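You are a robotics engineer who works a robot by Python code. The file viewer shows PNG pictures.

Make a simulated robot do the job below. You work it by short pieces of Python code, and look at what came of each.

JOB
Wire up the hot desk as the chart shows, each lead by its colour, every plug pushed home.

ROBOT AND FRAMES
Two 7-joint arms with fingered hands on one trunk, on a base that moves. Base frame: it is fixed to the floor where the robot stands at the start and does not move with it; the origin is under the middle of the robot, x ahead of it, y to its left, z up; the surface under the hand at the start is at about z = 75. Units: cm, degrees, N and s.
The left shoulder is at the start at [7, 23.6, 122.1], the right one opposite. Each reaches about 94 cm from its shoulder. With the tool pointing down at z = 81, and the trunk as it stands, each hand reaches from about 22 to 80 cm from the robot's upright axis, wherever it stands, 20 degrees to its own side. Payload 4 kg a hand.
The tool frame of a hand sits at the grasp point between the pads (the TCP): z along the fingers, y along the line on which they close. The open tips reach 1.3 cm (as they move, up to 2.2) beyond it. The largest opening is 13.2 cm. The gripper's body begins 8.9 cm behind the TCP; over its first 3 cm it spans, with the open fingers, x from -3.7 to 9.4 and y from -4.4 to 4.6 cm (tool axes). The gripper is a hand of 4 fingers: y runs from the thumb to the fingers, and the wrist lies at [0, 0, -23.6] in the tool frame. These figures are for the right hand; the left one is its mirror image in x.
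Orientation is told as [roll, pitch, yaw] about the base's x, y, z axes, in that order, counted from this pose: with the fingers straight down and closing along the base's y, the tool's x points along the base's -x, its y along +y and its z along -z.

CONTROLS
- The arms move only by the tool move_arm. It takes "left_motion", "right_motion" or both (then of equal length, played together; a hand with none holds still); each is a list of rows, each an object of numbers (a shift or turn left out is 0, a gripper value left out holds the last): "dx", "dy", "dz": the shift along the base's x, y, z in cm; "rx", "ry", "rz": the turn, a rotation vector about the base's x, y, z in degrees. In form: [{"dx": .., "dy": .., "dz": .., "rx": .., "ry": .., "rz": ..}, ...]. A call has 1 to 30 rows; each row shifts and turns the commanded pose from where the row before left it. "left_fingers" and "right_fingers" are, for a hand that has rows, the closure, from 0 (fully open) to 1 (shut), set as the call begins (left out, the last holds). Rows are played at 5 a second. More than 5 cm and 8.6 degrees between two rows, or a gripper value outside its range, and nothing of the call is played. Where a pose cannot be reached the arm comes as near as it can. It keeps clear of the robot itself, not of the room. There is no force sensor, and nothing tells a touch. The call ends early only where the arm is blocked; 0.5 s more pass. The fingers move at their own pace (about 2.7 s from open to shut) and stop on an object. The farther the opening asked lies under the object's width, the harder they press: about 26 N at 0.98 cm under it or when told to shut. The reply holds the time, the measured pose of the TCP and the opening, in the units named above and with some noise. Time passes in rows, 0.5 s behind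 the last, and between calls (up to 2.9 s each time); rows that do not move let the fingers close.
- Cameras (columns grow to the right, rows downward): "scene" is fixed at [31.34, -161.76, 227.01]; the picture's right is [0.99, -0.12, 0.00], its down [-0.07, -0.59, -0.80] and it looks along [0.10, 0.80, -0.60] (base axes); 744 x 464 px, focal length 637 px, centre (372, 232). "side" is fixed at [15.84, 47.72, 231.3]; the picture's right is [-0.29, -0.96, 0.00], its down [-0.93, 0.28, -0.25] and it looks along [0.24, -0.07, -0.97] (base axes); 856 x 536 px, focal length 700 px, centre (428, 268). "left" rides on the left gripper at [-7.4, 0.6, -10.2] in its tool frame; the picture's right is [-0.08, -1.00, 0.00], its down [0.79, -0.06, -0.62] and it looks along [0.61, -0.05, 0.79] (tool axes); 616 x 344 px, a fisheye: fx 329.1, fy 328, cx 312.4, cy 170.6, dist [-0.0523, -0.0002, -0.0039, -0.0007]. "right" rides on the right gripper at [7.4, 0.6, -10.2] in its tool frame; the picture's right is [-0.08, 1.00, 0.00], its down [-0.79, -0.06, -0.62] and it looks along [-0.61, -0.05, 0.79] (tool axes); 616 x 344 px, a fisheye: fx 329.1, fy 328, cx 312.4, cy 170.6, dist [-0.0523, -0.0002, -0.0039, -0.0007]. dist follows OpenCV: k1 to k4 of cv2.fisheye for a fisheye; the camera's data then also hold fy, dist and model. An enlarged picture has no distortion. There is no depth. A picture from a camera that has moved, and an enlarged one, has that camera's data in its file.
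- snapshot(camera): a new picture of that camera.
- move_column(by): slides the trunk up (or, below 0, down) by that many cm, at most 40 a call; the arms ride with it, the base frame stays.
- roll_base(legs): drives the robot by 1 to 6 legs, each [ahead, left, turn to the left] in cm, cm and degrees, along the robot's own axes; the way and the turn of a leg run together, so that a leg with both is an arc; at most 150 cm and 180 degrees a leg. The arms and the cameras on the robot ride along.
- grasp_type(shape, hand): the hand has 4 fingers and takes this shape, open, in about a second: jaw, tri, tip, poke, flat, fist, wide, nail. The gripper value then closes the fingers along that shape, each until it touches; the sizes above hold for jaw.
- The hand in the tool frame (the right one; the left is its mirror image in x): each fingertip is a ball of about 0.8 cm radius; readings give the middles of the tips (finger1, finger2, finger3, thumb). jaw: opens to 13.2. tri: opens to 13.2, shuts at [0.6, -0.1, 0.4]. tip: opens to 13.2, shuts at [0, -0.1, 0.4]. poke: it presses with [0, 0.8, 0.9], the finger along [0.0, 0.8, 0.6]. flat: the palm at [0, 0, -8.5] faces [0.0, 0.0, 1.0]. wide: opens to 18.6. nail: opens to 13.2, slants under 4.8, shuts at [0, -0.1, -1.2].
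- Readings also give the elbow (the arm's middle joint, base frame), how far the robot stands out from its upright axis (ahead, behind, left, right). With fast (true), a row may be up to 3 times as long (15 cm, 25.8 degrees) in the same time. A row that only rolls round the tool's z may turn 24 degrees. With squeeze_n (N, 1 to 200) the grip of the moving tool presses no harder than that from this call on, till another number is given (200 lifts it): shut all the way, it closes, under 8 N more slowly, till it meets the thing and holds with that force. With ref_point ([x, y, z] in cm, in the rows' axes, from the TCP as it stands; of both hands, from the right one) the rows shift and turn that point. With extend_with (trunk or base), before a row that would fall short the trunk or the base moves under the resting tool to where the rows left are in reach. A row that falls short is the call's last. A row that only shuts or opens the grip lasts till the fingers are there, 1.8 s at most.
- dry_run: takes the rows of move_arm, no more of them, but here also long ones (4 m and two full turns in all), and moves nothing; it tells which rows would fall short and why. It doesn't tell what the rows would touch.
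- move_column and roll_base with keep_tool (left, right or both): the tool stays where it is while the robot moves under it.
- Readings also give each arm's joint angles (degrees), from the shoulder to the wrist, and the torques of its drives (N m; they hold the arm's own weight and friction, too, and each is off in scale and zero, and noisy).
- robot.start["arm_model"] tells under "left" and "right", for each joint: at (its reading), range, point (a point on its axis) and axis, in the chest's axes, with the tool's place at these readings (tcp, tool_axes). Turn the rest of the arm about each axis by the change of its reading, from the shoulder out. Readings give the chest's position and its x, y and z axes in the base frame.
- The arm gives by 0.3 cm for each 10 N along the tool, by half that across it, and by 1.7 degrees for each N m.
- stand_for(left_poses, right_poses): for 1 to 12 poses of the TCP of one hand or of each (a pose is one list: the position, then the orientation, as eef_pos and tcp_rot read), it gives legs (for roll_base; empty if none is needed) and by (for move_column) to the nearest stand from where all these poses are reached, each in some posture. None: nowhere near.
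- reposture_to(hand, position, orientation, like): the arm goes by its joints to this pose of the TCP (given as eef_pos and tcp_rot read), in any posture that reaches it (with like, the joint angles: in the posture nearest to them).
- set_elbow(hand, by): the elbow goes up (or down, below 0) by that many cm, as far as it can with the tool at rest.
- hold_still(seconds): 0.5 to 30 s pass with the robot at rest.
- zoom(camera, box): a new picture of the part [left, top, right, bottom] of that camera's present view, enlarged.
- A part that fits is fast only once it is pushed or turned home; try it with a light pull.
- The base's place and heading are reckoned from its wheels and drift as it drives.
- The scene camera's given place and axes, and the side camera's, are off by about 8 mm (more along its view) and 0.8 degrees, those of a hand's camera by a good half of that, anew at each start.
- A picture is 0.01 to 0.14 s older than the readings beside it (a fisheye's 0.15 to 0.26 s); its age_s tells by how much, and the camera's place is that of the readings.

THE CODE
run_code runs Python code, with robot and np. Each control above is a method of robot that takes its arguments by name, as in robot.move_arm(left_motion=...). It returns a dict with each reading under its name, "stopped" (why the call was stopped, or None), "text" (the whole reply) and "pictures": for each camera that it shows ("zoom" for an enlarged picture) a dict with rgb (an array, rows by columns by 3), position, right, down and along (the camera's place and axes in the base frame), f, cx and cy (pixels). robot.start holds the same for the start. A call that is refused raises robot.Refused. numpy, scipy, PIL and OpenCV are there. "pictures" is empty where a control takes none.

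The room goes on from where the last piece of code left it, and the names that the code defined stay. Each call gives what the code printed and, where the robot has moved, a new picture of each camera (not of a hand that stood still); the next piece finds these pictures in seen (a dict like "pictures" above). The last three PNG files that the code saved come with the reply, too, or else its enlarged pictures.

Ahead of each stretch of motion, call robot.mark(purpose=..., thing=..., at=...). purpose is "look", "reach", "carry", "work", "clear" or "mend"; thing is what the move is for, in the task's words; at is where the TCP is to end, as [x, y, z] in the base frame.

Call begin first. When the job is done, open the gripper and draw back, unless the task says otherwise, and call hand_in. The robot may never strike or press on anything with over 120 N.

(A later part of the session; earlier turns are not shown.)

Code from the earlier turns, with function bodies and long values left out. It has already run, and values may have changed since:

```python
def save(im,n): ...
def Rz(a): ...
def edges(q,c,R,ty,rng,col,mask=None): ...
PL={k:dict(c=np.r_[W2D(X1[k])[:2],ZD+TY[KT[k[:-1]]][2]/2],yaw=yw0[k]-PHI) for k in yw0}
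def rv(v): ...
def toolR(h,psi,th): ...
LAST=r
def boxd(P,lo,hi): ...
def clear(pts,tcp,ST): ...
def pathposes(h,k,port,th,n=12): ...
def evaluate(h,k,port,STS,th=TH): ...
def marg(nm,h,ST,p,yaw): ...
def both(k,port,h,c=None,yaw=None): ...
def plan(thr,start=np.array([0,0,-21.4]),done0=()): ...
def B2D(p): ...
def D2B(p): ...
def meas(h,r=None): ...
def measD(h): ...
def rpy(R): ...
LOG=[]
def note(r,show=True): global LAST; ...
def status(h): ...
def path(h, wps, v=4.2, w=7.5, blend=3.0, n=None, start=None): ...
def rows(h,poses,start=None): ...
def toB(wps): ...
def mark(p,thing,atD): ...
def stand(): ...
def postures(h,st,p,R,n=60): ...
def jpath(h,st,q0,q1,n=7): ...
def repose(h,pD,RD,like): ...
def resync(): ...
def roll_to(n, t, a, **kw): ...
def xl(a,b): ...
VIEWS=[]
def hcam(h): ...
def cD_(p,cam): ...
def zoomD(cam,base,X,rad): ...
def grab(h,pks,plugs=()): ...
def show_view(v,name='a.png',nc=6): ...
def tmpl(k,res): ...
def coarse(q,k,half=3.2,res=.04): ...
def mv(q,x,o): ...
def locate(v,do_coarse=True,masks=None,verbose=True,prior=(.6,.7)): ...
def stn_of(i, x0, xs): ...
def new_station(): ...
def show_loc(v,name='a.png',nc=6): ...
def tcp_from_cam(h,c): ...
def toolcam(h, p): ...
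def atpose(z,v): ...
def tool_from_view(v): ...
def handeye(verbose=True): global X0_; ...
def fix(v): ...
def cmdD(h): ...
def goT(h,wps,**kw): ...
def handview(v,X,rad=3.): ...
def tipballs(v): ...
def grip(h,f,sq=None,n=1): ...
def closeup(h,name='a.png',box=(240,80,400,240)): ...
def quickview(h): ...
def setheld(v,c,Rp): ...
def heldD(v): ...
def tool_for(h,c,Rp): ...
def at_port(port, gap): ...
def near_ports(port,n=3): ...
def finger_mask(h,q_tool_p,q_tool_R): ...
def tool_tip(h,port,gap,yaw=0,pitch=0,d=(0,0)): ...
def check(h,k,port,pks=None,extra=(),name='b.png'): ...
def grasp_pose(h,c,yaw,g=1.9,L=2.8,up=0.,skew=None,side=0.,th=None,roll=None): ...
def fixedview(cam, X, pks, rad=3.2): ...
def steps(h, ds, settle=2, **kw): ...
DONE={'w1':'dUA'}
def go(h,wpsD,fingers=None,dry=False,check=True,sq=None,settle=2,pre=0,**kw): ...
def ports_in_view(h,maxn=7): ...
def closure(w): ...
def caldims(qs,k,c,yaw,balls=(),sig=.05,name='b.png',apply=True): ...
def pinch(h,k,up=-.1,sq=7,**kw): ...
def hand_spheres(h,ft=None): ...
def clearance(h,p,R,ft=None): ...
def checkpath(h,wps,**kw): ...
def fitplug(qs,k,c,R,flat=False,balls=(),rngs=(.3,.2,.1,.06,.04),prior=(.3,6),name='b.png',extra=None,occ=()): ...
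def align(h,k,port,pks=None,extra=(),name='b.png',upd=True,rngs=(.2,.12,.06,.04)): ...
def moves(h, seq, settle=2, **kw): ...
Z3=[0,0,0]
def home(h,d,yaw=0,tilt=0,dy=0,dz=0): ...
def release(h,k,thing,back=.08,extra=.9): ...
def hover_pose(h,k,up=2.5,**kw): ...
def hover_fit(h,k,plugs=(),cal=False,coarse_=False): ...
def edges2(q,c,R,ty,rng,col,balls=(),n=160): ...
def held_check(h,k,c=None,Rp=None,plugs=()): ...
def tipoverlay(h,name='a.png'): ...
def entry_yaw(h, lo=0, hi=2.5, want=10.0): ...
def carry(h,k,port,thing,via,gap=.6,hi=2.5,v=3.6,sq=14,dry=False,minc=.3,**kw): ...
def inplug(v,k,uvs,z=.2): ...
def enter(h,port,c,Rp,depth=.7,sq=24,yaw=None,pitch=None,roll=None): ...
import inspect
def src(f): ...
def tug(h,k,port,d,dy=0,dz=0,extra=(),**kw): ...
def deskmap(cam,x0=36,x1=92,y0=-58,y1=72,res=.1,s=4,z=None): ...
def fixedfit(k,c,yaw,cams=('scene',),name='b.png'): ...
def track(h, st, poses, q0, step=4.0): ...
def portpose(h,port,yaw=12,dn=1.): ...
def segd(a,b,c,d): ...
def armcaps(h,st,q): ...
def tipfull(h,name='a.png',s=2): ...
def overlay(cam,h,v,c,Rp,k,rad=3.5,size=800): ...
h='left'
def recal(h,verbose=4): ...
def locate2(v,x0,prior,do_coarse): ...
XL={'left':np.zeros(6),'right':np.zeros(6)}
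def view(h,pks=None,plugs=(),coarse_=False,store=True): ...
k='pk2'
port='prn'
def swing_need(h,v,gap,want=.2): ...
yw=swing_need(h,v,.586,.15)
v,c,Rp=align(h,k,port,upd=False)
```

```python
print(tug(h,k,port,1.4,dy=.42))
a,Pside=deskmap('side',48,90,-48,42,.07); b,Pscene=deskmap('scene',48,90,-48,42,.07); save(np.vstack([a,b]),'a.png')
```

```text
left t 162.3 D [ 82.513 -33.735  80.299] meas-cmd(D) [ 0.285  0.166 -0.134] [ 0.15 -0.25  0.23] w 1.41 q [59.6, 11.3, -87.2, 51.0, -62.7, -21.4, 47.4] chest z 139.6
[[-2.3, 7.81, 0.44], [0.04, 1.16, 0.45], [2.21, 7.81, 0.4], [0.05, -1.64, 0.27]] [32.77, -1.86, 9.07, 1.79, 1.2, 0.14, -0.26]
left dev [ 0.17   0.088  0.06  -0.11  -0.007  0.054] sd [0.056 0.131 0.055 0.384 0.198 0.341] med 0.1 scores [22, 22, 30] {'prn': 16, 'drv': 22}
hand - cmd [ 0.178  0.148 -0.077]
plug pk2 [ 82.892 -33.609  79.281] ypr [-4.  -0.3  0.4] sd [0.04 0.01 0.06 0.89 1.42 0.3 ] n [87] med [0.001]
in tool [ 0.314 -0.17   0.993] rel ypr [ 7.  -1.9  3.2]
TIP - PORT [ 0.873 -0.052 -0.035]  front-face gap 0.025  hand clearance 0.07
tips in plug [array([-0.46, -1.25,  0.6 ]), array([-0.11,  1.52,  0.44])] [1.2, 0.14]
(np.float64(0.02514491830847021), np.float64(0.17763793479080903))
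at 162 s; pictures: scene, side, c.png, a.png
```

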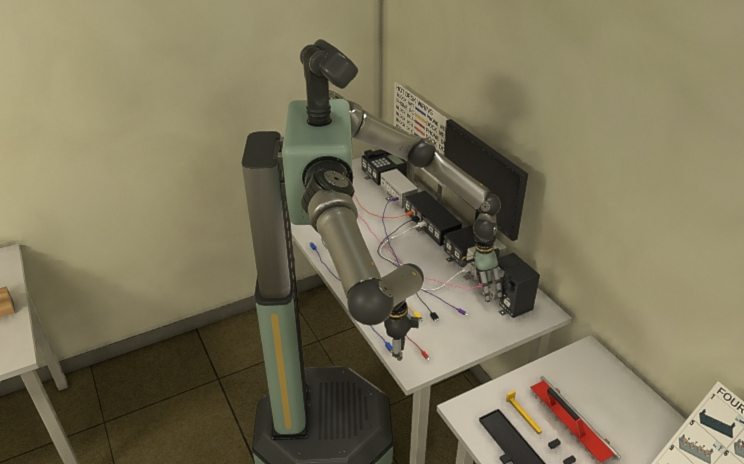

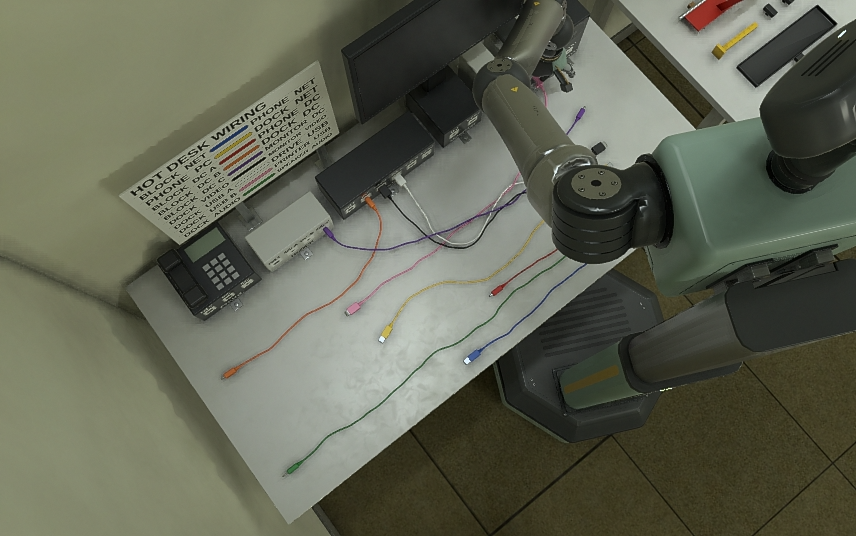

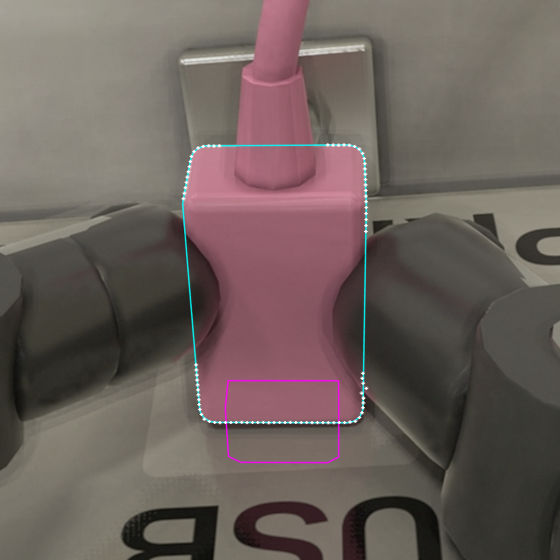

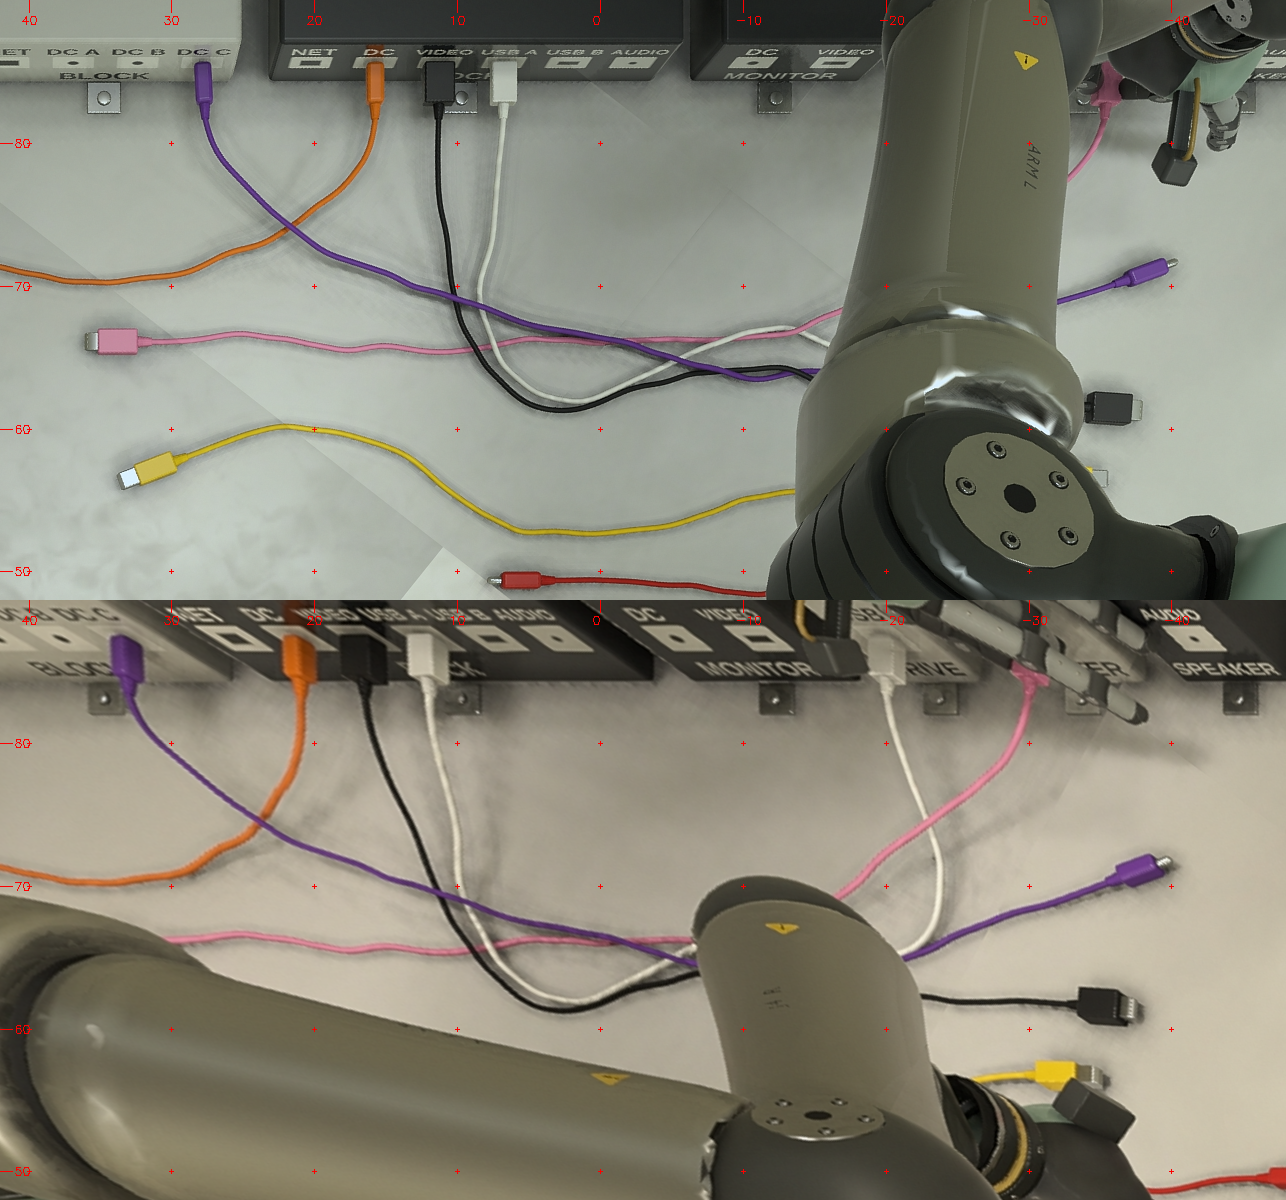

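```python
DONE['pk2']='prn'
for L in LOG:
    for hh in('right','left'):
        t=L.get(hh+'_fingertips')
        if t and L[hh+'_grip_width']<3.5 and (hh=='left' or L['clock']<120): print(hh[0],L['clock'],L[hh+'_shape'],L[hh+'_grip_width'],t[0],t[2],t[1],t[3])
```

```text
r 16.5 tip 3.13 [2.28, 10.1, -1.03] [-2.32, 10.13, -1.09] [-0.01, 2.28, 0.48] [0.07, -2.43, 0.24]
r 21.4 tip 2.12 [2.32, 8.64, 0.02] [-2.38, 8.26, 0.2] [0.08, 1.03, 0.13] [0.03, -1.76, 0.15]
r 21.9 tip 2.41 [2.24, 9.15, -0.29] [-2.29, 9.29, -0.38] [0.03, 1.66, 0.43] [-0.07, -2.08, 0.27]
r 22.7 tip 2.43 [2.24, 9.62, -0.64] [-2.29, 9.64, -0.57] [0.09, 1.93, 0.57] [-0.07, -2.08, 0.27]
r 23.8 tip 2.51 [2.23, 9.49, -0.6] [-2.29, 9.64, -0.57] [0.09, 1.93, 0.57] [-0.07, -2.08, 0.27]
r 24.5 tip 1.7 [2.3, 10.0, -0.97] [-2.33, 10.07, -0.97] [-0.01, 1.46, 0.48] [0.06, -1.85, 0.28]
r 25.3 tip 1.66 [2.31, 9.21, -0.33] [-2.25, 9.11, -0.25] [0.05, 1.17, 0.41] [0.06, -1.85, 0.28]
r 26.9 tip 1.62 [2.26, 8.87, -0.27] [-2.3, 9.31, -0.48] [0.06, 1.4, 0.52] [0.06, -1.85, 0.28]
r 31.7 tip 1.61 [2.36, 9.02, -0.36] [-2.3, 9.31, -0.48] [0.06, 1.4, 0.52] [0.06, -1.85, 0.28]
r 33.0 tip 1.62 [2.36, 9.02, -0.36] [-2.3, 9.31, -0.48] [0.06, 1.4, 0.52] [0.06, -1.85, 0.28]
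r 34.7 tip 1.45 [2.29, 8.56, -0.01] [-2.31, 9.0, -0.19] [0.01, 1.35, 0.42] [-0.02, -1.71, 0.29]
r 36.6 tip 0.01 [2.27, 9.67, -0.77] [-2.3, 9.63, -0.78] [-0.02, 0.54, 0.53] [-0.01, -0.84, 0.4]
r 37.9 tip 2.93 [2.31, 10.2, -1.19] [-2.31, 9.69, -0.76] [0.05, 2.23, 0.56] [0.02, -2.43, 0.27]
r 41.7 nail 2.68 [2.33, 10.27, -1.27] [-2.37, 9.95, -0.96] [-0.03, 2.07, -1.1] [0.07, -2.29, -1.27]
r 45.4 tip 2.89 [2.33, 10.16, -1.21] [-2.28, 10.26, -1.28] [0.02, 2.21, 0.52] [0.08, -2.43, 0.23]
r 47.1 tip 2.88 [2.33, 10.16, -1.21] [-2.28, 10.26, -1.28] [0.02, 2.21, 0.52] [0.08, -2.43, 0.23]
r 47.9 tip 2.97 [2.33, 10.16, -1.21] [-2.28, 10.26, -1.28] [0.02, 2.21, 0.52] [0.08, -2.43, 0.23]
r 49.6 tip 1.49 [2.27, 9.15, -0.31] [-2.29, 9.35, -0.49] [0.08, 1.07, 0.51] [0.06, -2.04, 0.35]
r 50.2 tip 1.49 [2.33, 8.43, 0.16] [-2.22, 8.33, 0.11] [0.08, 1.07, 0.51] [0.06, -2.04, 0.35]
r 51.9 tip 1.46 [2.32, 8.02, 0.28] [-2.35, 7.66, 0.41] [0.08, 1.07, 0.51] [0.0, -1.92, 0.38]
r 52.4 tip 1.46 [2.32, 8.02, 0.28] [-2.35, 7.66, 0.41] [0.08, 1.07, 0.51] [0.0, -1.92, 0.38]
r 53.7 tip 1.45 [2.32, 8.02, 0.28] [-2.35, 7.66, 0.41] [0.08, 1.07, 0.51] [0.0, -1.92, 0.38]
r 54.6 tip 1.38 [2.29, 7.86, 0.29] [-2.28, 7.82, 0.25] [-0.05, 0.99, 0.52] [0.05, -1.76, 0.32]
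r 55.5 tip 1.37 [2.26, 7.64, 0.33] [-2.28, 7.82, 0.25] [0.02, 1.16, 0.52] [0.05, -1.76, 0.32]
r 56.6 tip 1.37 [2.26, 7.64, 0.33] [-2.28, 7.82, 0.25] [0.02, 1.16, 0.52] [0.05, -1.76, 0.32]
r 57.9 tip 1.4 [2.34, 7.79, 0.25] [-2.28, 7.82, 0.25] [0.02, 1.16, 0.52] [0.05, -1.76, 0.32]
r 59.0 tip 1.39 [2.34, 7.79, 0.25] [-2.28, 7.82, 0.25] [0.02, 1.02, 0.49] [0.05, -1.76, 0.32]
r 59.9 tip 1.96 [2.27, 7.85, 0.27] [-2.27, 7.88, 0.26] [0.0, 1.28, 0.55] [0.04, -2.07, 0.2]
r 63.8 tip 2.49 [2.34, 10.07, -0.96] [-2.28, 10.24, -1.15] [0.01, 1.94, 0.5] [0.01, -2.18, 0.4]
r 64.9 tip 2.55 [2.34, 10.07, -0.96] [-2.28, 10.24, -1.15] [0.01, 1.94, 0.5] [0.0, -2.04, 0.32]
r 66.8 tip 1.15 [2.25, 9.03, -0.23] [-2.32, 9.38, -0.54] [0.0, 0.84, 0.39] [0.01, -1.67, 0.33]
r 67.3 tip 1.14 [2.3, 8.33, 0.13] [-2.35, 8.56, 0.0] [0.0, 0.84, 0.39] [0.01, -1.67, 0.33]
r 71.2 tip 0.96 [2.27, 7.79, 0.4] [-2.31, 8.23, 0.19] [0.0, 0.84, 0.39] [0.01, -1.59, 0.3]
r 72.6 tip 0.95 [2.27, 7.79, 0.4] [-2.3, 7.86, 0.26] [0.0, 0.84, 0.39] [-0.02, -1.47, 0.26]
r 74.1 tip 0.94 [2.27, 7.79, 0.4] [-2.3, 7.86, 0.26] [0.0, 0.84, 0.39] [-0.02, -1.47, 0.26]
r 75.2 tip 0.94 [2.27, 7.79, 0.4] [-2.3, 7.86, 0.26] [0.0, 0.84, 0.39] [-0.02, -1.47, 0.26]
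r 76.9 tip 2.14 [2.36, 10.11, -1.11] [-2.38, 10.0, -1.05] [0.05, 1.8, 0.47] [-0.06, -1.99, 0.34]
r 81.4 tip 3.12 [2.3, 10.31, -1.25] [-2.25, 10.12, -1.2] [0.0, 2.31, 0.51] [-0.02, -2.54, 0.46]
r 82.5 tip 3.15 [2.3, 10.31, -1.25] [-2.25, 10.12, -1.2] [0.0, 2.31, 0.51] [0.0, -2.41, 0.26]
r 83.8 tip 2.12 [2.36, 9.89, -0.92] [-2.32, 9.99, -0.99] [-0.05, 1.47, 0.36] [-0.01, -2.05, 0.28]
r 84.3 tip 2.14 [2.36, 8.77, -0.17] [-2.3, 9.0, -0.13] [-0.05, 1.47, 0.36] [-0.01, -2.05, 0.28]
r 85.6 tip 2.56 [2.3, 8.84, -0.1] [-2.3, 9.0, -0.13] [0.01, 1.57, 0.46] [0.03, -2.19, 0.2]
r 86.3 tip 2.15 [2.3, 9.97, -1.19] [-2.32, 10.1, -1.11] [0.04, 1.55, 0.45] [0.05, -1.99, 0.26]
r 86.8 tip 2.16 [2.36, 9.01, -0.29] [-2.23, 9.06, -0.32] [0.01, 1.46, 0.37] [0.06, -2.04, 0.17]
r 91.0 tip 2.03 [2.37, 7.77, 0.25] [-2.24, 7.82, 0.32] [0.01, 1.46, 0.37] [0.06, -1.88, 0.22]
r 92.5 tip 1.94 [2.37, 7.77, 0.25] [-2.24, 7.82, 0.32] [0.01, 1.46, 0.37] [-0.04, -1.83, 0.14]
r 93.6 tip 1.94 [2.37, 7.77, 0.25] [-2.24, 7.82, 0.32] [0.01, 1.46, 0.37] [-0.04, -1.83, 0.14]
r 94.7 tip 1.94 [2.37, 7.77, 0.25] [-2.24, 7.82, 0.32] [0.01, 1.46, 0.37] [-0.04, -1.83, 0.14]
r 95.8 tip 1.95 [2.37, 7.77, 0.25] [-2.24, 7.82, 0.32] [0.01, 1.46, 0.37] [0.01, -1.91, 0.2]
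r 97.0 tip 2.58 [2.3, 8.05, 0.28] [-2.31, 7.89, 0.25] [-0.03, 1.72, 0.44] [0.01, -2.36, 0.31]
r 101.1 tip 2.19 [2.27, 10.22, -1.18] [-2.25, 10.26, -1.21] [0.0, 2.03, 0.48] [-0.1, -2.19, 0.38]
r 102.3 tip 2.22 [2.27, 10.22, -1.18] [-2.25, 10.26, -1.21] [0.0, 2.03, 0.48] [0.02, -2.19, 0.42]
r 103.8 tip 0.9 [2.33, 9.41, -0.47] [-2.3, 9.46, -0.44] [0.08, 0.96, 0.51] [-0.01, -1.49, 0.26]
r 104.3 tip 0.9 [2.23, 8.7, 0.0] [-2.27, 8.68, 0.07] [0.08, 0.96, 0.51] [-0.01, -1.49, 0.26]
r 109.0 tip 0.82 [2.3, 8.09, 0.31] [-2.33, 7.8, 0.47] [-0.02, 0.91, 0.55] [-0.01, -1.49, 0.26]
r 111.9 tip 0.85 [2.31, 7.79, 0.4] [-2.33, 7.8, 0.47] [-0.02, 0.91, 0.55] [-0.02, -1.36, 0.27]
r 113.4 tip 0.86 [2.31, 7.79, 0.4] [-2.33, 7.8, 0.47] [-0.02, 0.91, 0.55] [0.07, -1.37, 0.14]
r 114.3 tip 0.89 [2.31, 7.79, 0.4] [-2.33, 7.8, 0.47] [-0.02, 0.91, 0.55] [0.07, -1.37, 0.14]
r 115.4 tip 0.86 [2.31, 7.79, 0.4] [-2.33, 7.8, 0.47] [-0.02, 0.91, 0.55] [0.07, -1.37, 0.14]
r 117.1 tip 1.92 [2.33, 10.12, -1.05] [-2.31, 10.09, -1.09] [0.0, 1.79, 0.49] [-0.03, -1.83, 0.42]
l 130.1 tip 2.84 [-2.31, 10.29, -1.23] [2.31, 10.3, -1.17] [0.02, 2.22, 0.46] [0.08, -2.36, 0.28]
l 131.4 tip 2.87 [-2.31, 10.29, -1.23] [2.31, 10.3, -1.17] [0.02, 2.22, 0.46] [-0.08, -2.3, 0.32]
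l 132.1 tip 1.77 [-2.31, 10.29, -1.23] [2.31, 10.3, -1.17] [0.03, 1.52, 0.54] [0.07, -1.89, 0.3]
l 132.6 tip 1.67 [-2.3, 9.92, -0.89] [2.25, 10.06, -0.89] [0.01, 1.21, 0.3] [0.07, -1.89, 0.3]
l 137.3 tip 1.5 [-2.24, 7.75, 0.35] [2.24, 7.79, 0.38] [0.05, 1.17, 0.5] [0.03, -1.72, 0.41]
l 139.0 tip 1.44 [-2.24, 7.75, 0.35] [2.24, 7.79, 0.38] [0.03, 1.2, 0.37] [-0.01, -1.7, 0.14]
l 140.5 tip 1.44 [-2.24, 7.75, 0.35] [2.24, 7.79, 0.38] [0.0, 1.21, 0.44] [-0.01, -1.7, 0.14]
l 141.6 tip 1.43 [-2.24, 7.75, 0.35] [2.24, 7.79, 0.38] [0.0, 1.21, 0.44] [-0.01, -1.7, 0.14]
l 143.3 tip 2.59 [-2.37, 9.85, -0.93] [2.29, 9.95, -1.02] [0.04, 2.02, 0.41] [-0.05, -2.21, 0.35]
l 147.8 tip 2.78 [-2.37, 9.85, -0.93] [2.26, 10.22, -1.22] [-0.02, 2.13, 0.51] [0.04, -2.36, 0.32]
l 148.9 tip 2.82 [-2.37, 9.85, -0.93] [2.26, 10.22, -1.22] [-0.02, 2.13, 0.51] [0.04, -2.46, 0.32]
l 150.4 tip 1.41 [-2.26, 9.23, -0.38] [2.28, 9.42, -0.49] [0.01, 1.32, 0.5] [-0.04, -1.7, 0.27]
l 150.9 tip 1.37 [-2.35, 8.63, 0.0] [2.25, 8.33, 0.18] [0.01, 1.32, 0.5] [-0.04, -1.7, 0.27]
l 155.2 tip 1.38 [-2.36, 7.79, 0.35] [2.24, 7.8, 0.28] [0.01, 1.32, 0.5] [0.05, -1.64, 0.27]
l 158.8 tip 1.37 [-2.3, 7.81, 0.44] [2.24, 7.8, 0.28] [0.04, 1.16, 0.45] [0.05, -1.64, 0.27]
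l 160.3 tip 1.4 [-2.3, 7.81, 0.44] [2.24, 7.8, 0.28] [0.04, 1.16, 0.45] [0.05, -1.64, 0.27]
l 161.2 tip 1.41 [-2.3, 7.81, 0.44] [2.21, 7.81, 0.4] [0.04, 1.16, 0.45] [0.05, -1.64, 0.27]
l 162.3 tip 1.41 [-2.3, 7.81, 0.44] [2.21, 7.81, 0.4] [0.04, 1.16, 0.45] [0.05, -1.64, 0.27]
at 162 s; pictures: none, as the robot has not moved
```

```python
release(h,'pk2','pink lead',extra=.8); recal(h,verbose=False)
k='pu2'; p,R=cmdD(h); pG,RG=hover_pose(h,k,g=2.05); mark('reach','purple lead: free plug',pG-[0,0,2.6])
wp=[(p+[-.9,0,2.6],R),(np.array([76.,-35.5,84.5]),toolR(h,-45,5)),(pG+[.3,.2,3.],RG),(pG,RG)]
if checkpath(h,wp,blend=1.8)>.1:
    r=goT(h,wp,blend=1.8,fingers=closure(1.2+1.1))
    if r: v=hover_fit(h,k,plugs=['bk2'])
```

```text
opened to 2.47
clearance [0.5 1.3 2.  2.7 3.5 4.3 4.7 5.1 5.6 6.2 6.9 7.3 7.4]
left t 167.4 D [ 70.779 -37.445  78.986] meas-cmd(D) [ 0.238  0.251 -0.091] [ 0.25  0.07 -0.2 ] w 2.47 q [62.2, 7.6, -103.1, 65.1, -58.1, -16.7, -2.0] chest z 139.93
   elbow [ 70.  -9. 123.]
left dev [-0.15  -0.221 -0.347  0.     0.     0.014] sd [0.123 0.082 0.184 0.199 0.2   0.207] med 0.15 scores [68, 68, 67] {'bk2': 90}
hand - cmd [-0.071  0.059 -0.45 ]
plug pu2 [ 70.608 -38.339  75.749] ypr [-70.   0.  -0.] sd [0.01 0.03 0.   0.05 0.05 0.43] n [57] med [0.003]
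moved by [-0.326 -0.086  0.   ] 0.5
at 167 s; pictures: scene, left, side, b.png
```

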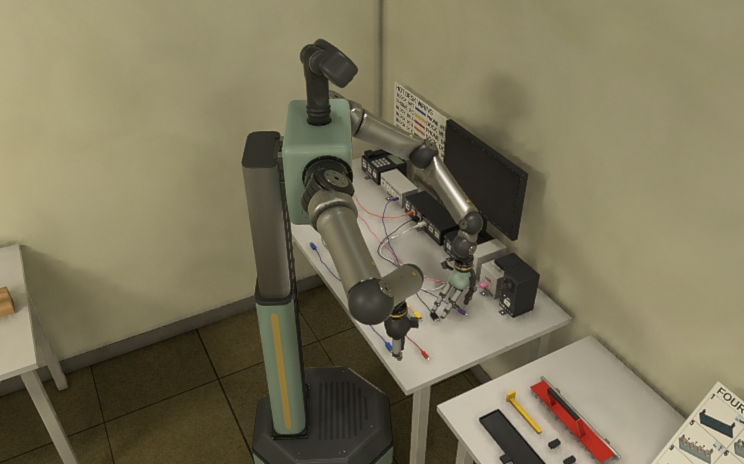

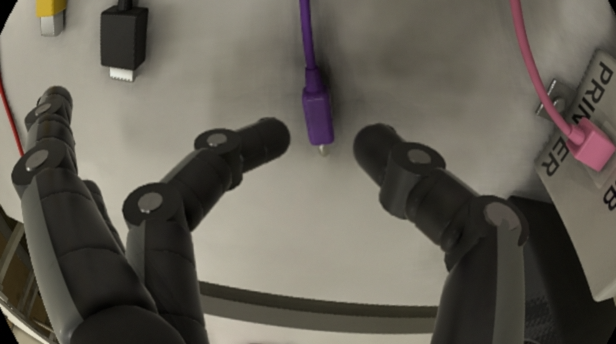

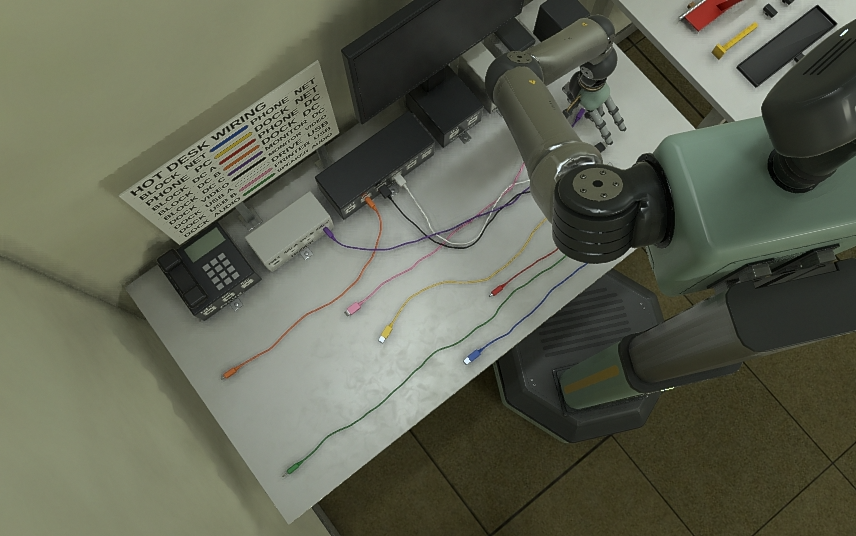

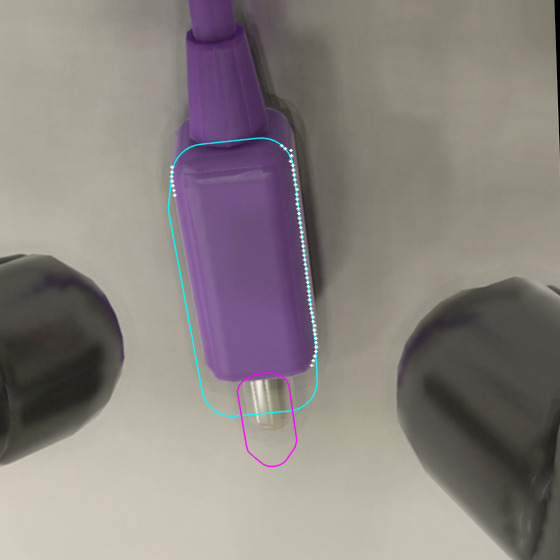

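```python
VIEWS.pop(); PL['pu2']=dict(c=np.array([70.934,-38.254,75.749]),yaw=-70.5); XL['left']=np.array([.1,0,0.05,0,0,0])
v=hover_fit(h,k,plugs=['pu2','y2']); VIEWS.pop(); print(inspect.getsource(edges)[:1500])
```

```text
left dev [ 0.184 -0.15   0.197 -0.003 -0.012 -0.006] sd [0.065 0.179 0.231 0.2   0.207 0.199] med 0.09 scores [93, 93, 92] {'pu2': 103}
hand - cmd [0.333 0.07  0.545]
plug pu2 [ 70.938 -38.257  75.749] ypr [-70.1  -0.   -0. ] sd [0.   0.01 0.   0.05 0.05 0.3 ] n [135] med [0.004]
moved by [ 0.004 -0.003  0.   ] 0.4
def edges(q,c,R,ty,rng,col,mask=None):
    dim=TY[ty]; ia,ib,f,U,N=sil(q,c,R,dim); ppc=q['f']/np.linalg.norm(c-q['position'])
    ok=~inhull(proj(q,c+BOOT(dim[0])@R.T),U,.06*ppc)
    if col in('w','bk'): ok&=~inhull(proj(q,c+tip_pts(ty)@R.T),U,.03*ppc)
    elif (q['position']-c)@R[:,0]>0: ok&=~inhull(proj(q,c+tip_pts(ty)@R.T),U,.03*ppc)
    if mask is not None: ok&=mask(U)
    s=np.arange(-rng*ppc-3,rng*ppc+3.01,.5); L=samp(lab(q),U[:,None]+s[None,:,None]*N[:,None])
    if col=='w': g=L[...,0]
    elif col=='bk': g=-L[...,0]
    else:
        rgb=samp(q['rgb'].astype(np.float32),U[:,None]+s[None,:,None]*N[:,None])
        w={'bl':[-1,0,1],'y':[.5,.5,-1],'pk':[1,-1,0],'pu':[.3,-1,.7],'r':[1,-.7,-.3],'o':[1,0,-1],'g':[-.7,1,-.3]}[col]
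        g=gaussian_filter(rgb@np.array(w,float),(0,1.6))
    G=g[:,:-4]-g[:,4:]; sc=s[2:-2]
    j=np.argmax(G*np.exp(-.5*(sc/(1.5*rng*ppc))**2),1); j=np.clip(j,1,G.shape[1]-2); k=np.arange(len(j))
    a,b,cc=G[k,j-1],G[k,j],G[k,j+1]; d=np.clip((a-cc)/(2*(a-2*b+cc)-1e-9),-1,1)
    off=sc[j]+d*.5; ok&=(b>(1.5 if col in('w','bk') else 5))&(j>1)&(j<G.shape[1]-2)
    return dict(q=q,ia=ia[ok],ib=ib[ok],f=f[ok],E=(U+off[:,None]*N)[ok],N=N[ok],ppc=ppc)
at 167 s; pictures: b.png
```

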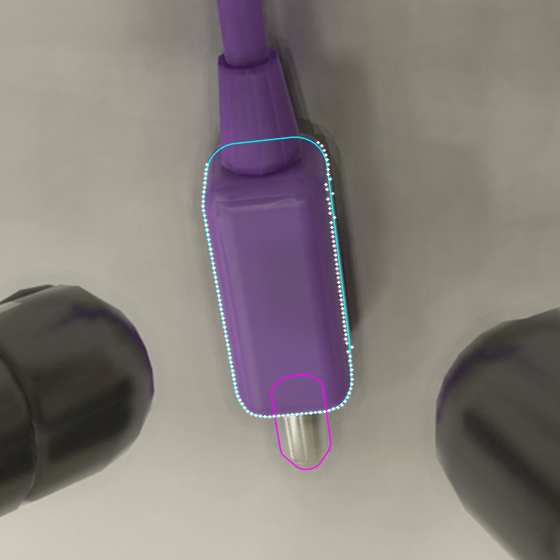

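```python
def pinch(h,k,up=.05,sq=7,ask=None,**kw):
    pG,RG=grasp_pose(h,PL[k]['c'],PL[k]['yaw'],up=up,**kw); p,R=cmdD(h)
    r=goT(h,[(np.r_[pG[:2],(p[2]+pG[2])/2],RG),(pG,RG)],n=4,blend=.5,settle=0)
    if r is None: return None
    r=grip(h,1.0 if ask is None else closure(ask),sq,n=1); note(robot.hold_still(seconds=0.5)); print(LAST[h+'_fingertips'],LAST[h+'_grip_width'])
    return held_check(h,k)
o=pinch(h,k,up=.13,ask=.6,g=2.05)
if o: v,c,Rp=o
```

```text
left t 168.6 D [ 70.456 -37.726  76.696] meas-cmd(D) [0.18  0.104 0.084] [-0.25  0.04  0.06] w 2.44 q [60.0, 6.3, -104.1, 61.3, -54.7, -16.8, -4.0] chest z 139.83
   elbow [ 69.  -9. 122.]
left t 170.1 D [ 70.47  -37.774  76.666] meas-cmd(D) [0.193 0.056 0.054] [-0.23 -0.06  0.07] w 1.2 q [60.0, 6.2, -104.1, 61.4, -54.7, -17.0, -3.9] chest z 139.82
[[-2.29, 9.5, -0.63], [0.01, 1.11, 0.4], [2.38, 9.36, -0.52], [-0.08, -1.48, 0.26]] [25.23, -1.22, 7.21, 1.13, -0.06, 0.13, 0.1]
[[-2.27, 9.18, -0.33], [0.03, 1.11, 0.5], [2.23, 8.63, 0.03], [-0.08, -1.48, 0.26]] 1.1
left dev [ 0.  0.  0. -0.  0.  0.] sd [0.4 0.4 0.4 0.2 0.2 0.2] med 0.0 scores [0, 0, 0] {}
hand - cmd [-0.284  0.133  0.087] tips over desk [1.89, 1.08, 1.94, 1.24]
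plug pu2 [ 70.6   -37.929  75.751] ypr [-73.8  -0.1   1.5] sd [0.01 0.05 0.06 1.79 1.74 0.43] n [80] med [0.002]
in tool [ 0.387 -0.221  0.972] rel ypr [7.9 0.1 2.9]
tips in plug [array([-0.58, -1.24,  0.5 ]), array([-0.33,  1.34,  0.42])]
at 171 s; pictures: scene, left, side, b.png
```

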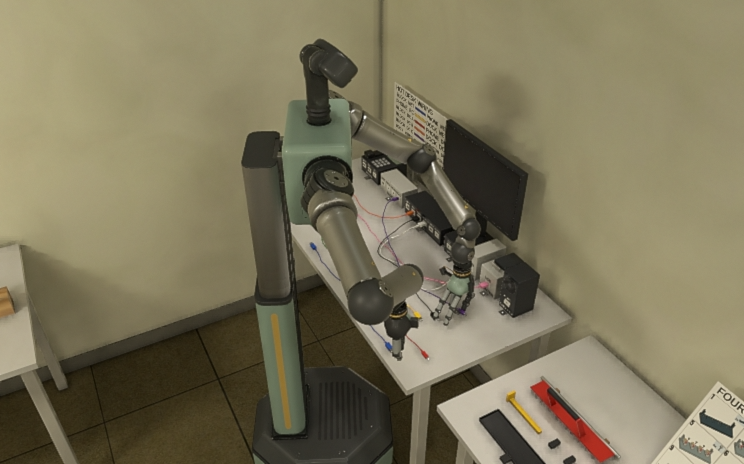

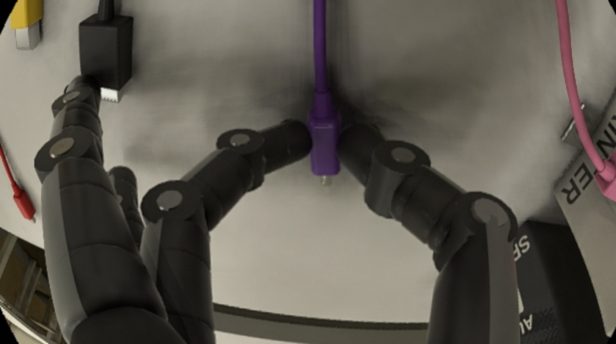

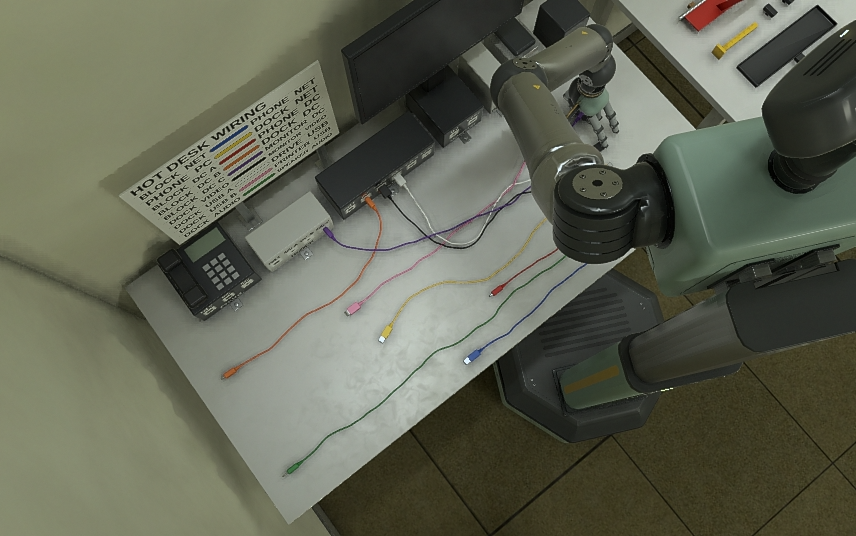

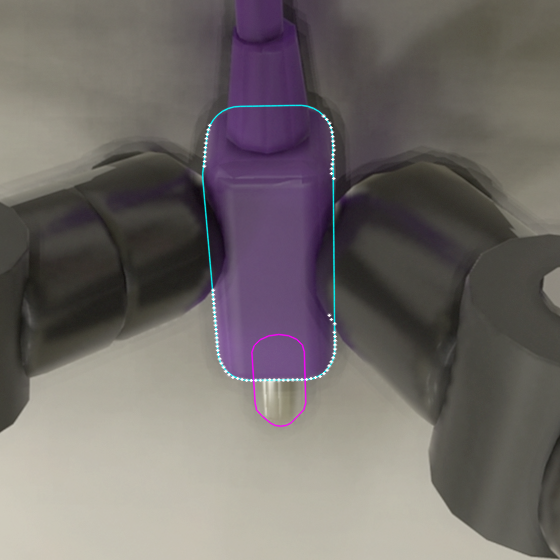

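```python
port='mDC'
r=carry(h,k,port,'purple lead: plug to MONITOR DC',via=[(70.9,-37.6,79.,-73),(72.5,-27,82,-58),(75,-15,81.5,-22),(78.5,-9.6,79.9,-2)])
if r: v,c,Rp=align(h,k,port); VIEWS.append(v)
```

```text
clearance [7.4 7.3 7.  6.7 6.3 6.2 6.5 6.8 6.9 6.9 6.3 5.6 4.8 2.7 1.7]
left t 174.8 D [80.558 -9.338 80.099] meas-cmd(D) [ 0.023  0.313 -0.181] [-0.01 -0.33 -0.09] w 1.06 q [53.4, 51.3, -91.5, 91.6, -52.1, -25.2, 47.0] chest z 139.69
   elbow [ 70.  17. 125.]
left dev [ 0.046  0.132 -0.004  0.042 -0.001  0.033] sd [0.035 0.025 0.038 0.05  0.183 0.045] med 0.2 scores [101, 91] {'mDC': 40, 'mVID': 14, 'dAUD': 35, 'dUB': 48, 'prn': 23}
hand - cmd [-0.316 -0.016 -0.11 ]
plug pu2 [81.05  -9.426 79.26 ] ypr [-4.   0.  -0.4] sd [0.07 0.01 0.1  1.8  3.08 0.4 ] n [70] med [0.002]
in tool [ 0.379 -0.163  0.937] rel ypr [5.9 0.7 2.9]
TIP - PORT [-0.92  -0.154 -0.069]  front-face gap 1.867  hand clearance 1.82
tips in plug [array([-0.47, -1.04,  0.55]), array([-0.26,  1.25,  0.38])] [0.36, -0.1]
at 175 s; pictures: scene, left, side, b.png
```

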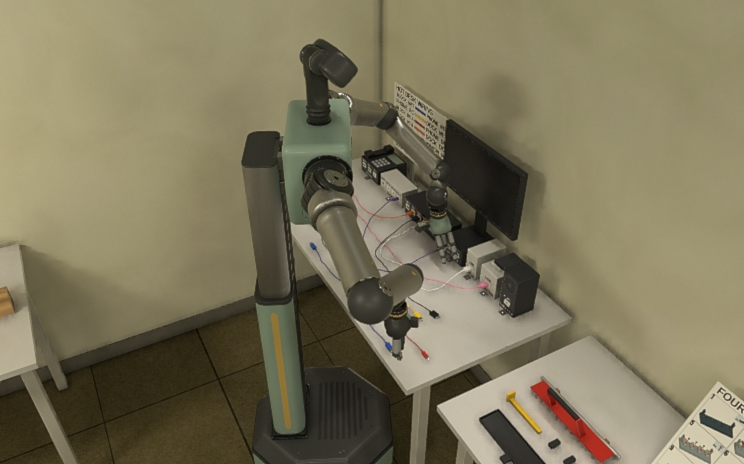

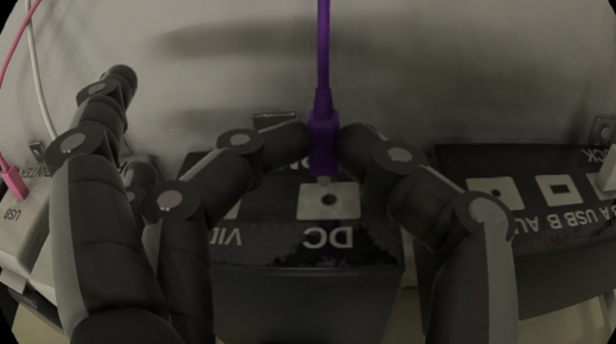

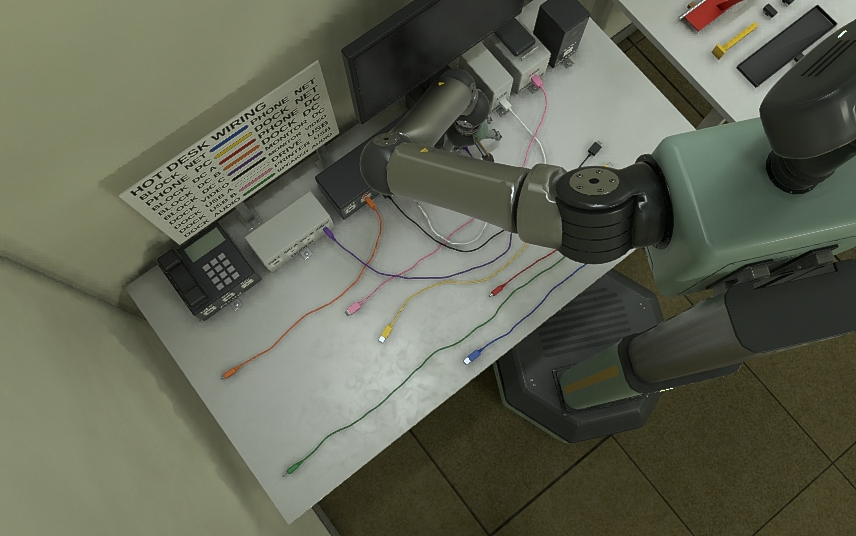

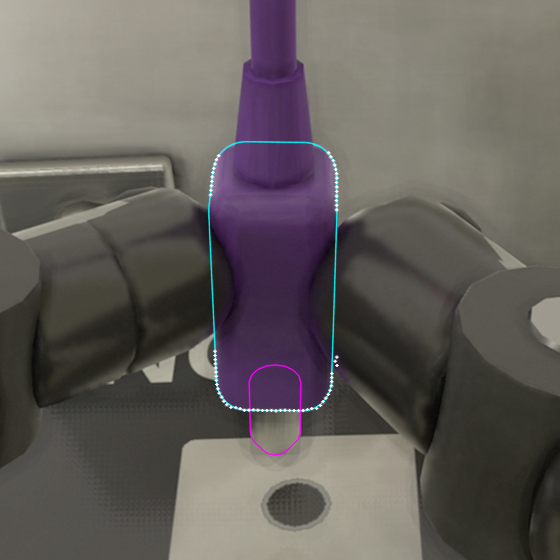

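```python
mark('work','purple lead: push the plug into MONITOR DC',cmdD(h)[0]+[1.85,.1,0])
enter(h,port,c,Rp,yaw=-3,pitch=0)
v,c,Rp=align(h,k,port,upd=False)
```

```text
left t 176.4 D [82.032 -9.247 80.191] meas-cmd(D) [-0.121  0.3   -0.158] [ 0.01 -0.11 -0.22] w 1.07 q [54.0, 50.5, -90.9, 88.5, -52.7, -23.4, 46.3] chest z 139.67
left dev [ 0.054  0.098  0.011  0.086 -0.015  0.014] sd [0.039 0.049 0.037 0.138 0.19  0.117] med 0.12 scores [90, 91, 90] {'mDC': 24, 'mVID': 12, 'dAUD': 42, 'dUB': 48}
hand - cmd [-0.227  0.057 -0.051]
plug pu2 [82.378 -9.27  79.328] ypr [-3.9  0.7  1.1] sd [0.07 0.01 0.1  1.75 2.99 0.37] n [68] med [0.002]
in tool [ 0.33  -0.138  0.881] rel ypr [5.1 1.2 4.3]
TIP - PORT [ 0.409  0.006 -0.03 ]  front-face gap 0.539  hand clearance 0.31
tips in plug [array([-0.41, -1.02,  0.53]), array([-0.22,  1.22,  0.41])] [1.99, -1.07]
at 176 s; pictures: scene, left, side, b.png
```

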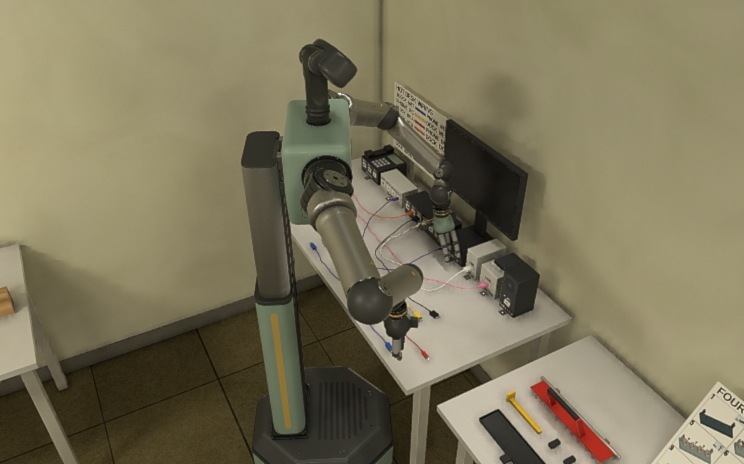

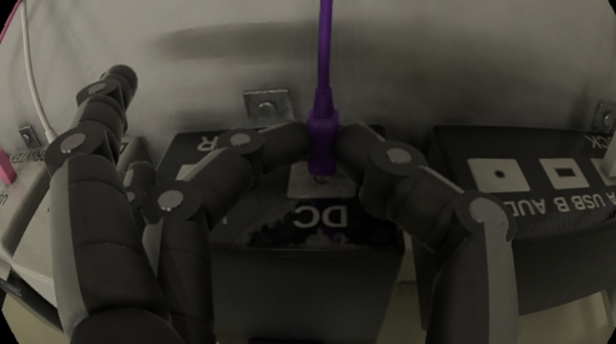

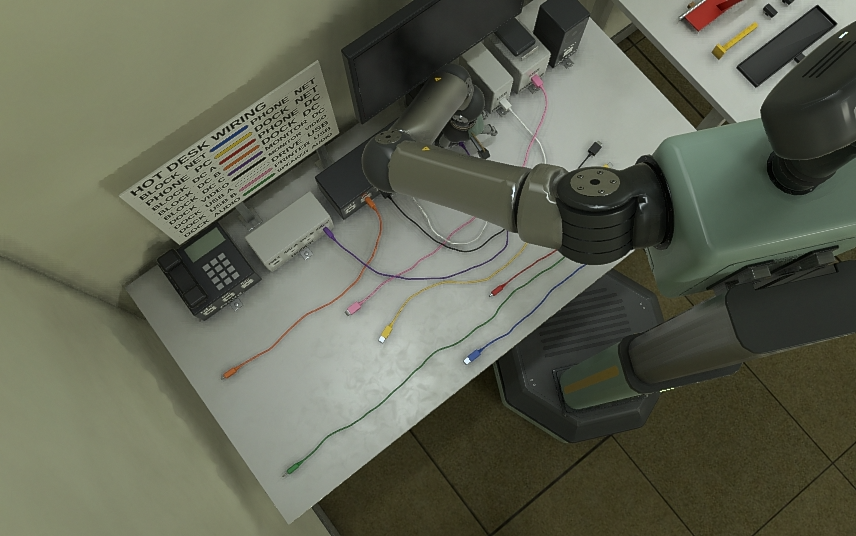

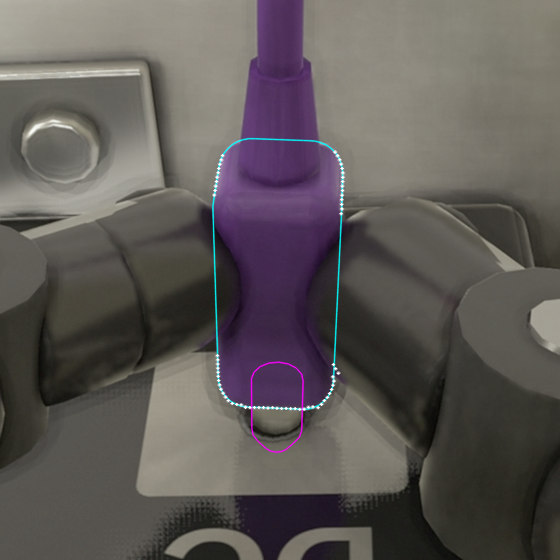

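```python
yw=swing_need(h,v,.54,.15)
home(h,1.33,yaw=yw,dy=-.3)
v,c,Rp=align(h,k,port,upd=False)
```

```text
swing 4.0 clearance 0.16 best 0.19
left t 177.9 D [82.529 -9.377 80.091] meas-cmd(D) [-0.942  0.466 -0.258] [0.35 0.53 0.  ] w 1.07 q [54.9, 49.5, -91.2, 85.9, -53.4, -21.2, 41.7] chest z 139.8
[[-2.27, 7.67, 0.4], [0.07, 0.95, 0.4], [2.29, 7.78, 0.35], [0.06, -1.3, 0.17]] [36.33, 5.43, 19.29, -1.56, 5.95, -2.29, -0.11]
left dev [ 0.025  0.062  0.106  0.08  -0.04   0.106] sd [0.043 0.025 0.037 0.056 0.232 0.043] med 0.12 scores [107, 70, 107] {'mDC': 21, 'mVID': 9, 'dAUD': 42, 'dUB': 48, 'prn': 23}
hand - cmd [-0.946  0.277 -0.095]
plug pu2 [82.874 -9.339 79.335] ypr [-2.7  1.6  3.1] sd [0.1  0.02 0.14 2.71 3.36 0.62] n [65] med [0.004]
in tool [ 0.235 -0.142  0.815] rel ypr [10.2  1.2  6. ]
TIP - PORT [ 0.906 -0.012 -0.06 ]  front-face gap 0.042  hand clearance 0.16
tips in plug [array([-0.4 , -0.99,  0.5 ]), array([-0.02,  1.22,  0.32])] [5.95, -2.29]
at 178 s; pictures: scene, left, side, b.png
```

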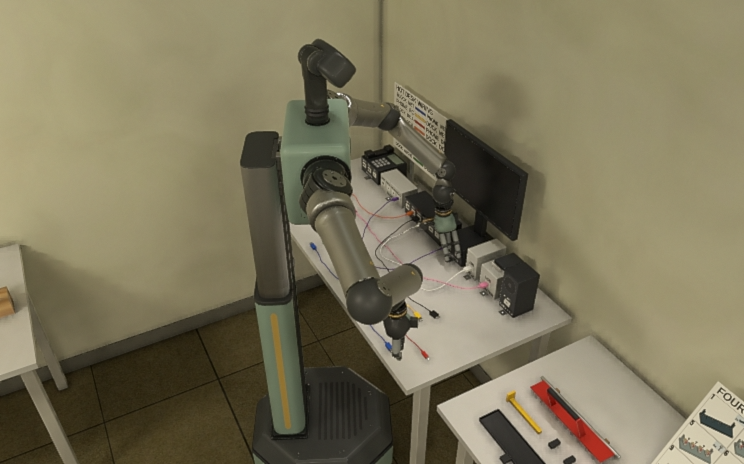

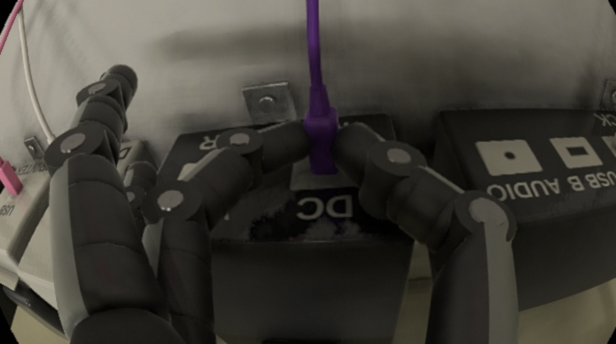

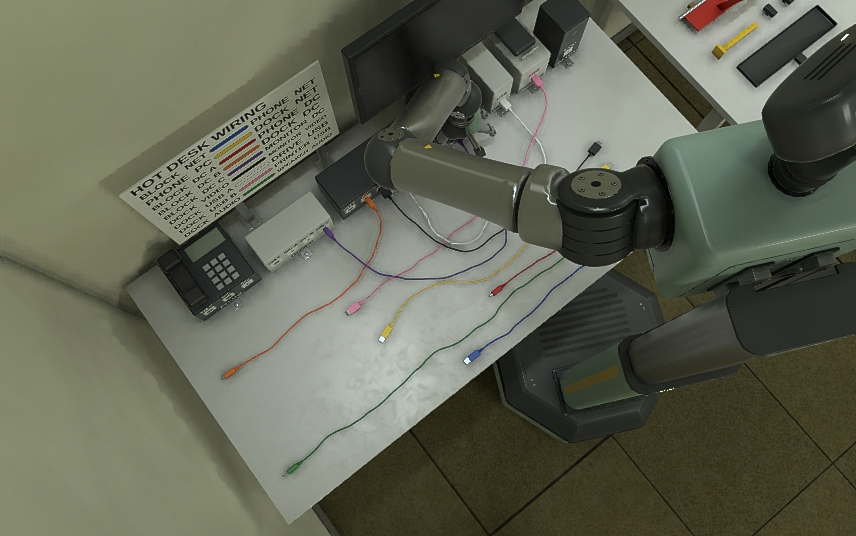

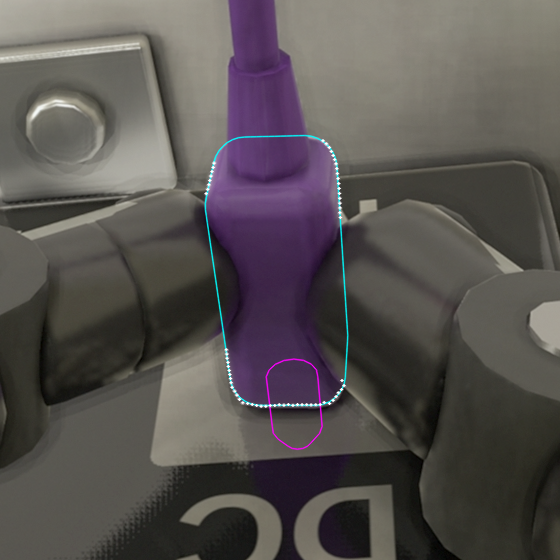

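```python
moves(h,[([.17,0,0],Z3)])
v,c,Rp=align(h,k,port,upd=False)
print(tug(h,k,port,1.38,dy=.2))
```

```text
left t 178.6 D [82.544 -9.393 80.121] meas-cmd(D) [-1.097  0.449 -0.228] [ 0.4   0.72 -0.1 ] w 1.04 q [54.9, 49.5, -91.2, 85.8, -53.5, -21.1, 41.7] chest z 139.79
[[-2.27, 7.67, 0.4], [0.07, 0.95, 0.4], [2.29, 7.78, 0.35], [0.06, -1.3, 0.17]] [36.97, 6.28, 19.55, -2.37, 6.13, -2.53, -0.16]
left dev [ 0.031  0.045  0.095  0.103 -0.031  0.122] sd [0.039 0.028 0.034 0.058 0.208 0.045] med 0.11 scores [107, 95, 107] {'mDC': 19, 'mVID': 11, 'dAUD': 43, 'dUB': 48, 'prn': 25}
hand - cmd [-1.098  0.251 -0.068]
plug pu2 [82.899 -9.354 79.318] ypr [-2.2  1.   3.7] sd [0.1  0.02 0.15 2.34 3.37 0.56] n [66] med [0.004]
in tool [ 0.238 -0.157  0.858] rel ypr [10.7  0.5  6.6]
TIP - PORT [ 0.933 -0.007 -0.052]  front-face gap 0.016  hand clearance 0.14
tips in plug [array([-0.41, -0.99,  0.56]), array([-0.01,  1.21,  0.35])] [6.13, -2.53]
left t 179.7 D [82.505 -9.271 80.131] meas-cmd(D) [ 0.244  0.371 -0.218] [ 0.08 -0.23  0.19] w 1.03 q [55.4, 50.3, -92.7, 87.8, -51.9, -22.1, 42.9] chest z 139.86
[[-2.27, 7.67, 0.4], [0.07, 0.95, 0.4], [2.29, 7.78, 0.35], [0.06, -1.3, 0.17]] [22.63, 4.76, 10.8, 2.03, 0.95, 0.34, -0.15]
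left dev [ 0.092  0.072 -0.019  0.068 -0.04   0.056] sd [0.043 0.026 0.039 0.054 0.235 0.043] med 0.14 scores [104, 93, 93] {'mDC': 19, 'mVID': 12, 'dAUD': 42, 'dUB': 48, 'prn': 24}
hand - cmd [ 0.144  0.064 -0.048]
plug pu2 [82.863 -9.331 79.355] ypr [-3.1  1.9  2.4] sd [0.09 0.02 0.13 3.02 3.28 0.71] n [64] med [0.004]
in tool [ 0.325 -0.188  0.854] rel ypr [9.6 2.2 5.5]
TIP - PORT [ 0.895 -0.019 -0.051]  front-face gap 0.053  hand clearance 0.27
tips in plug [array([-0.5 , -1.03,  0.51]), array([-0.14,  1.19,  0.36])] [0.95, 0.34]
(np.float64(0.053230559185465154), np.float64(0.1439379095437232))
at 180 s; pictures: scene, side, b.png, c.png
```

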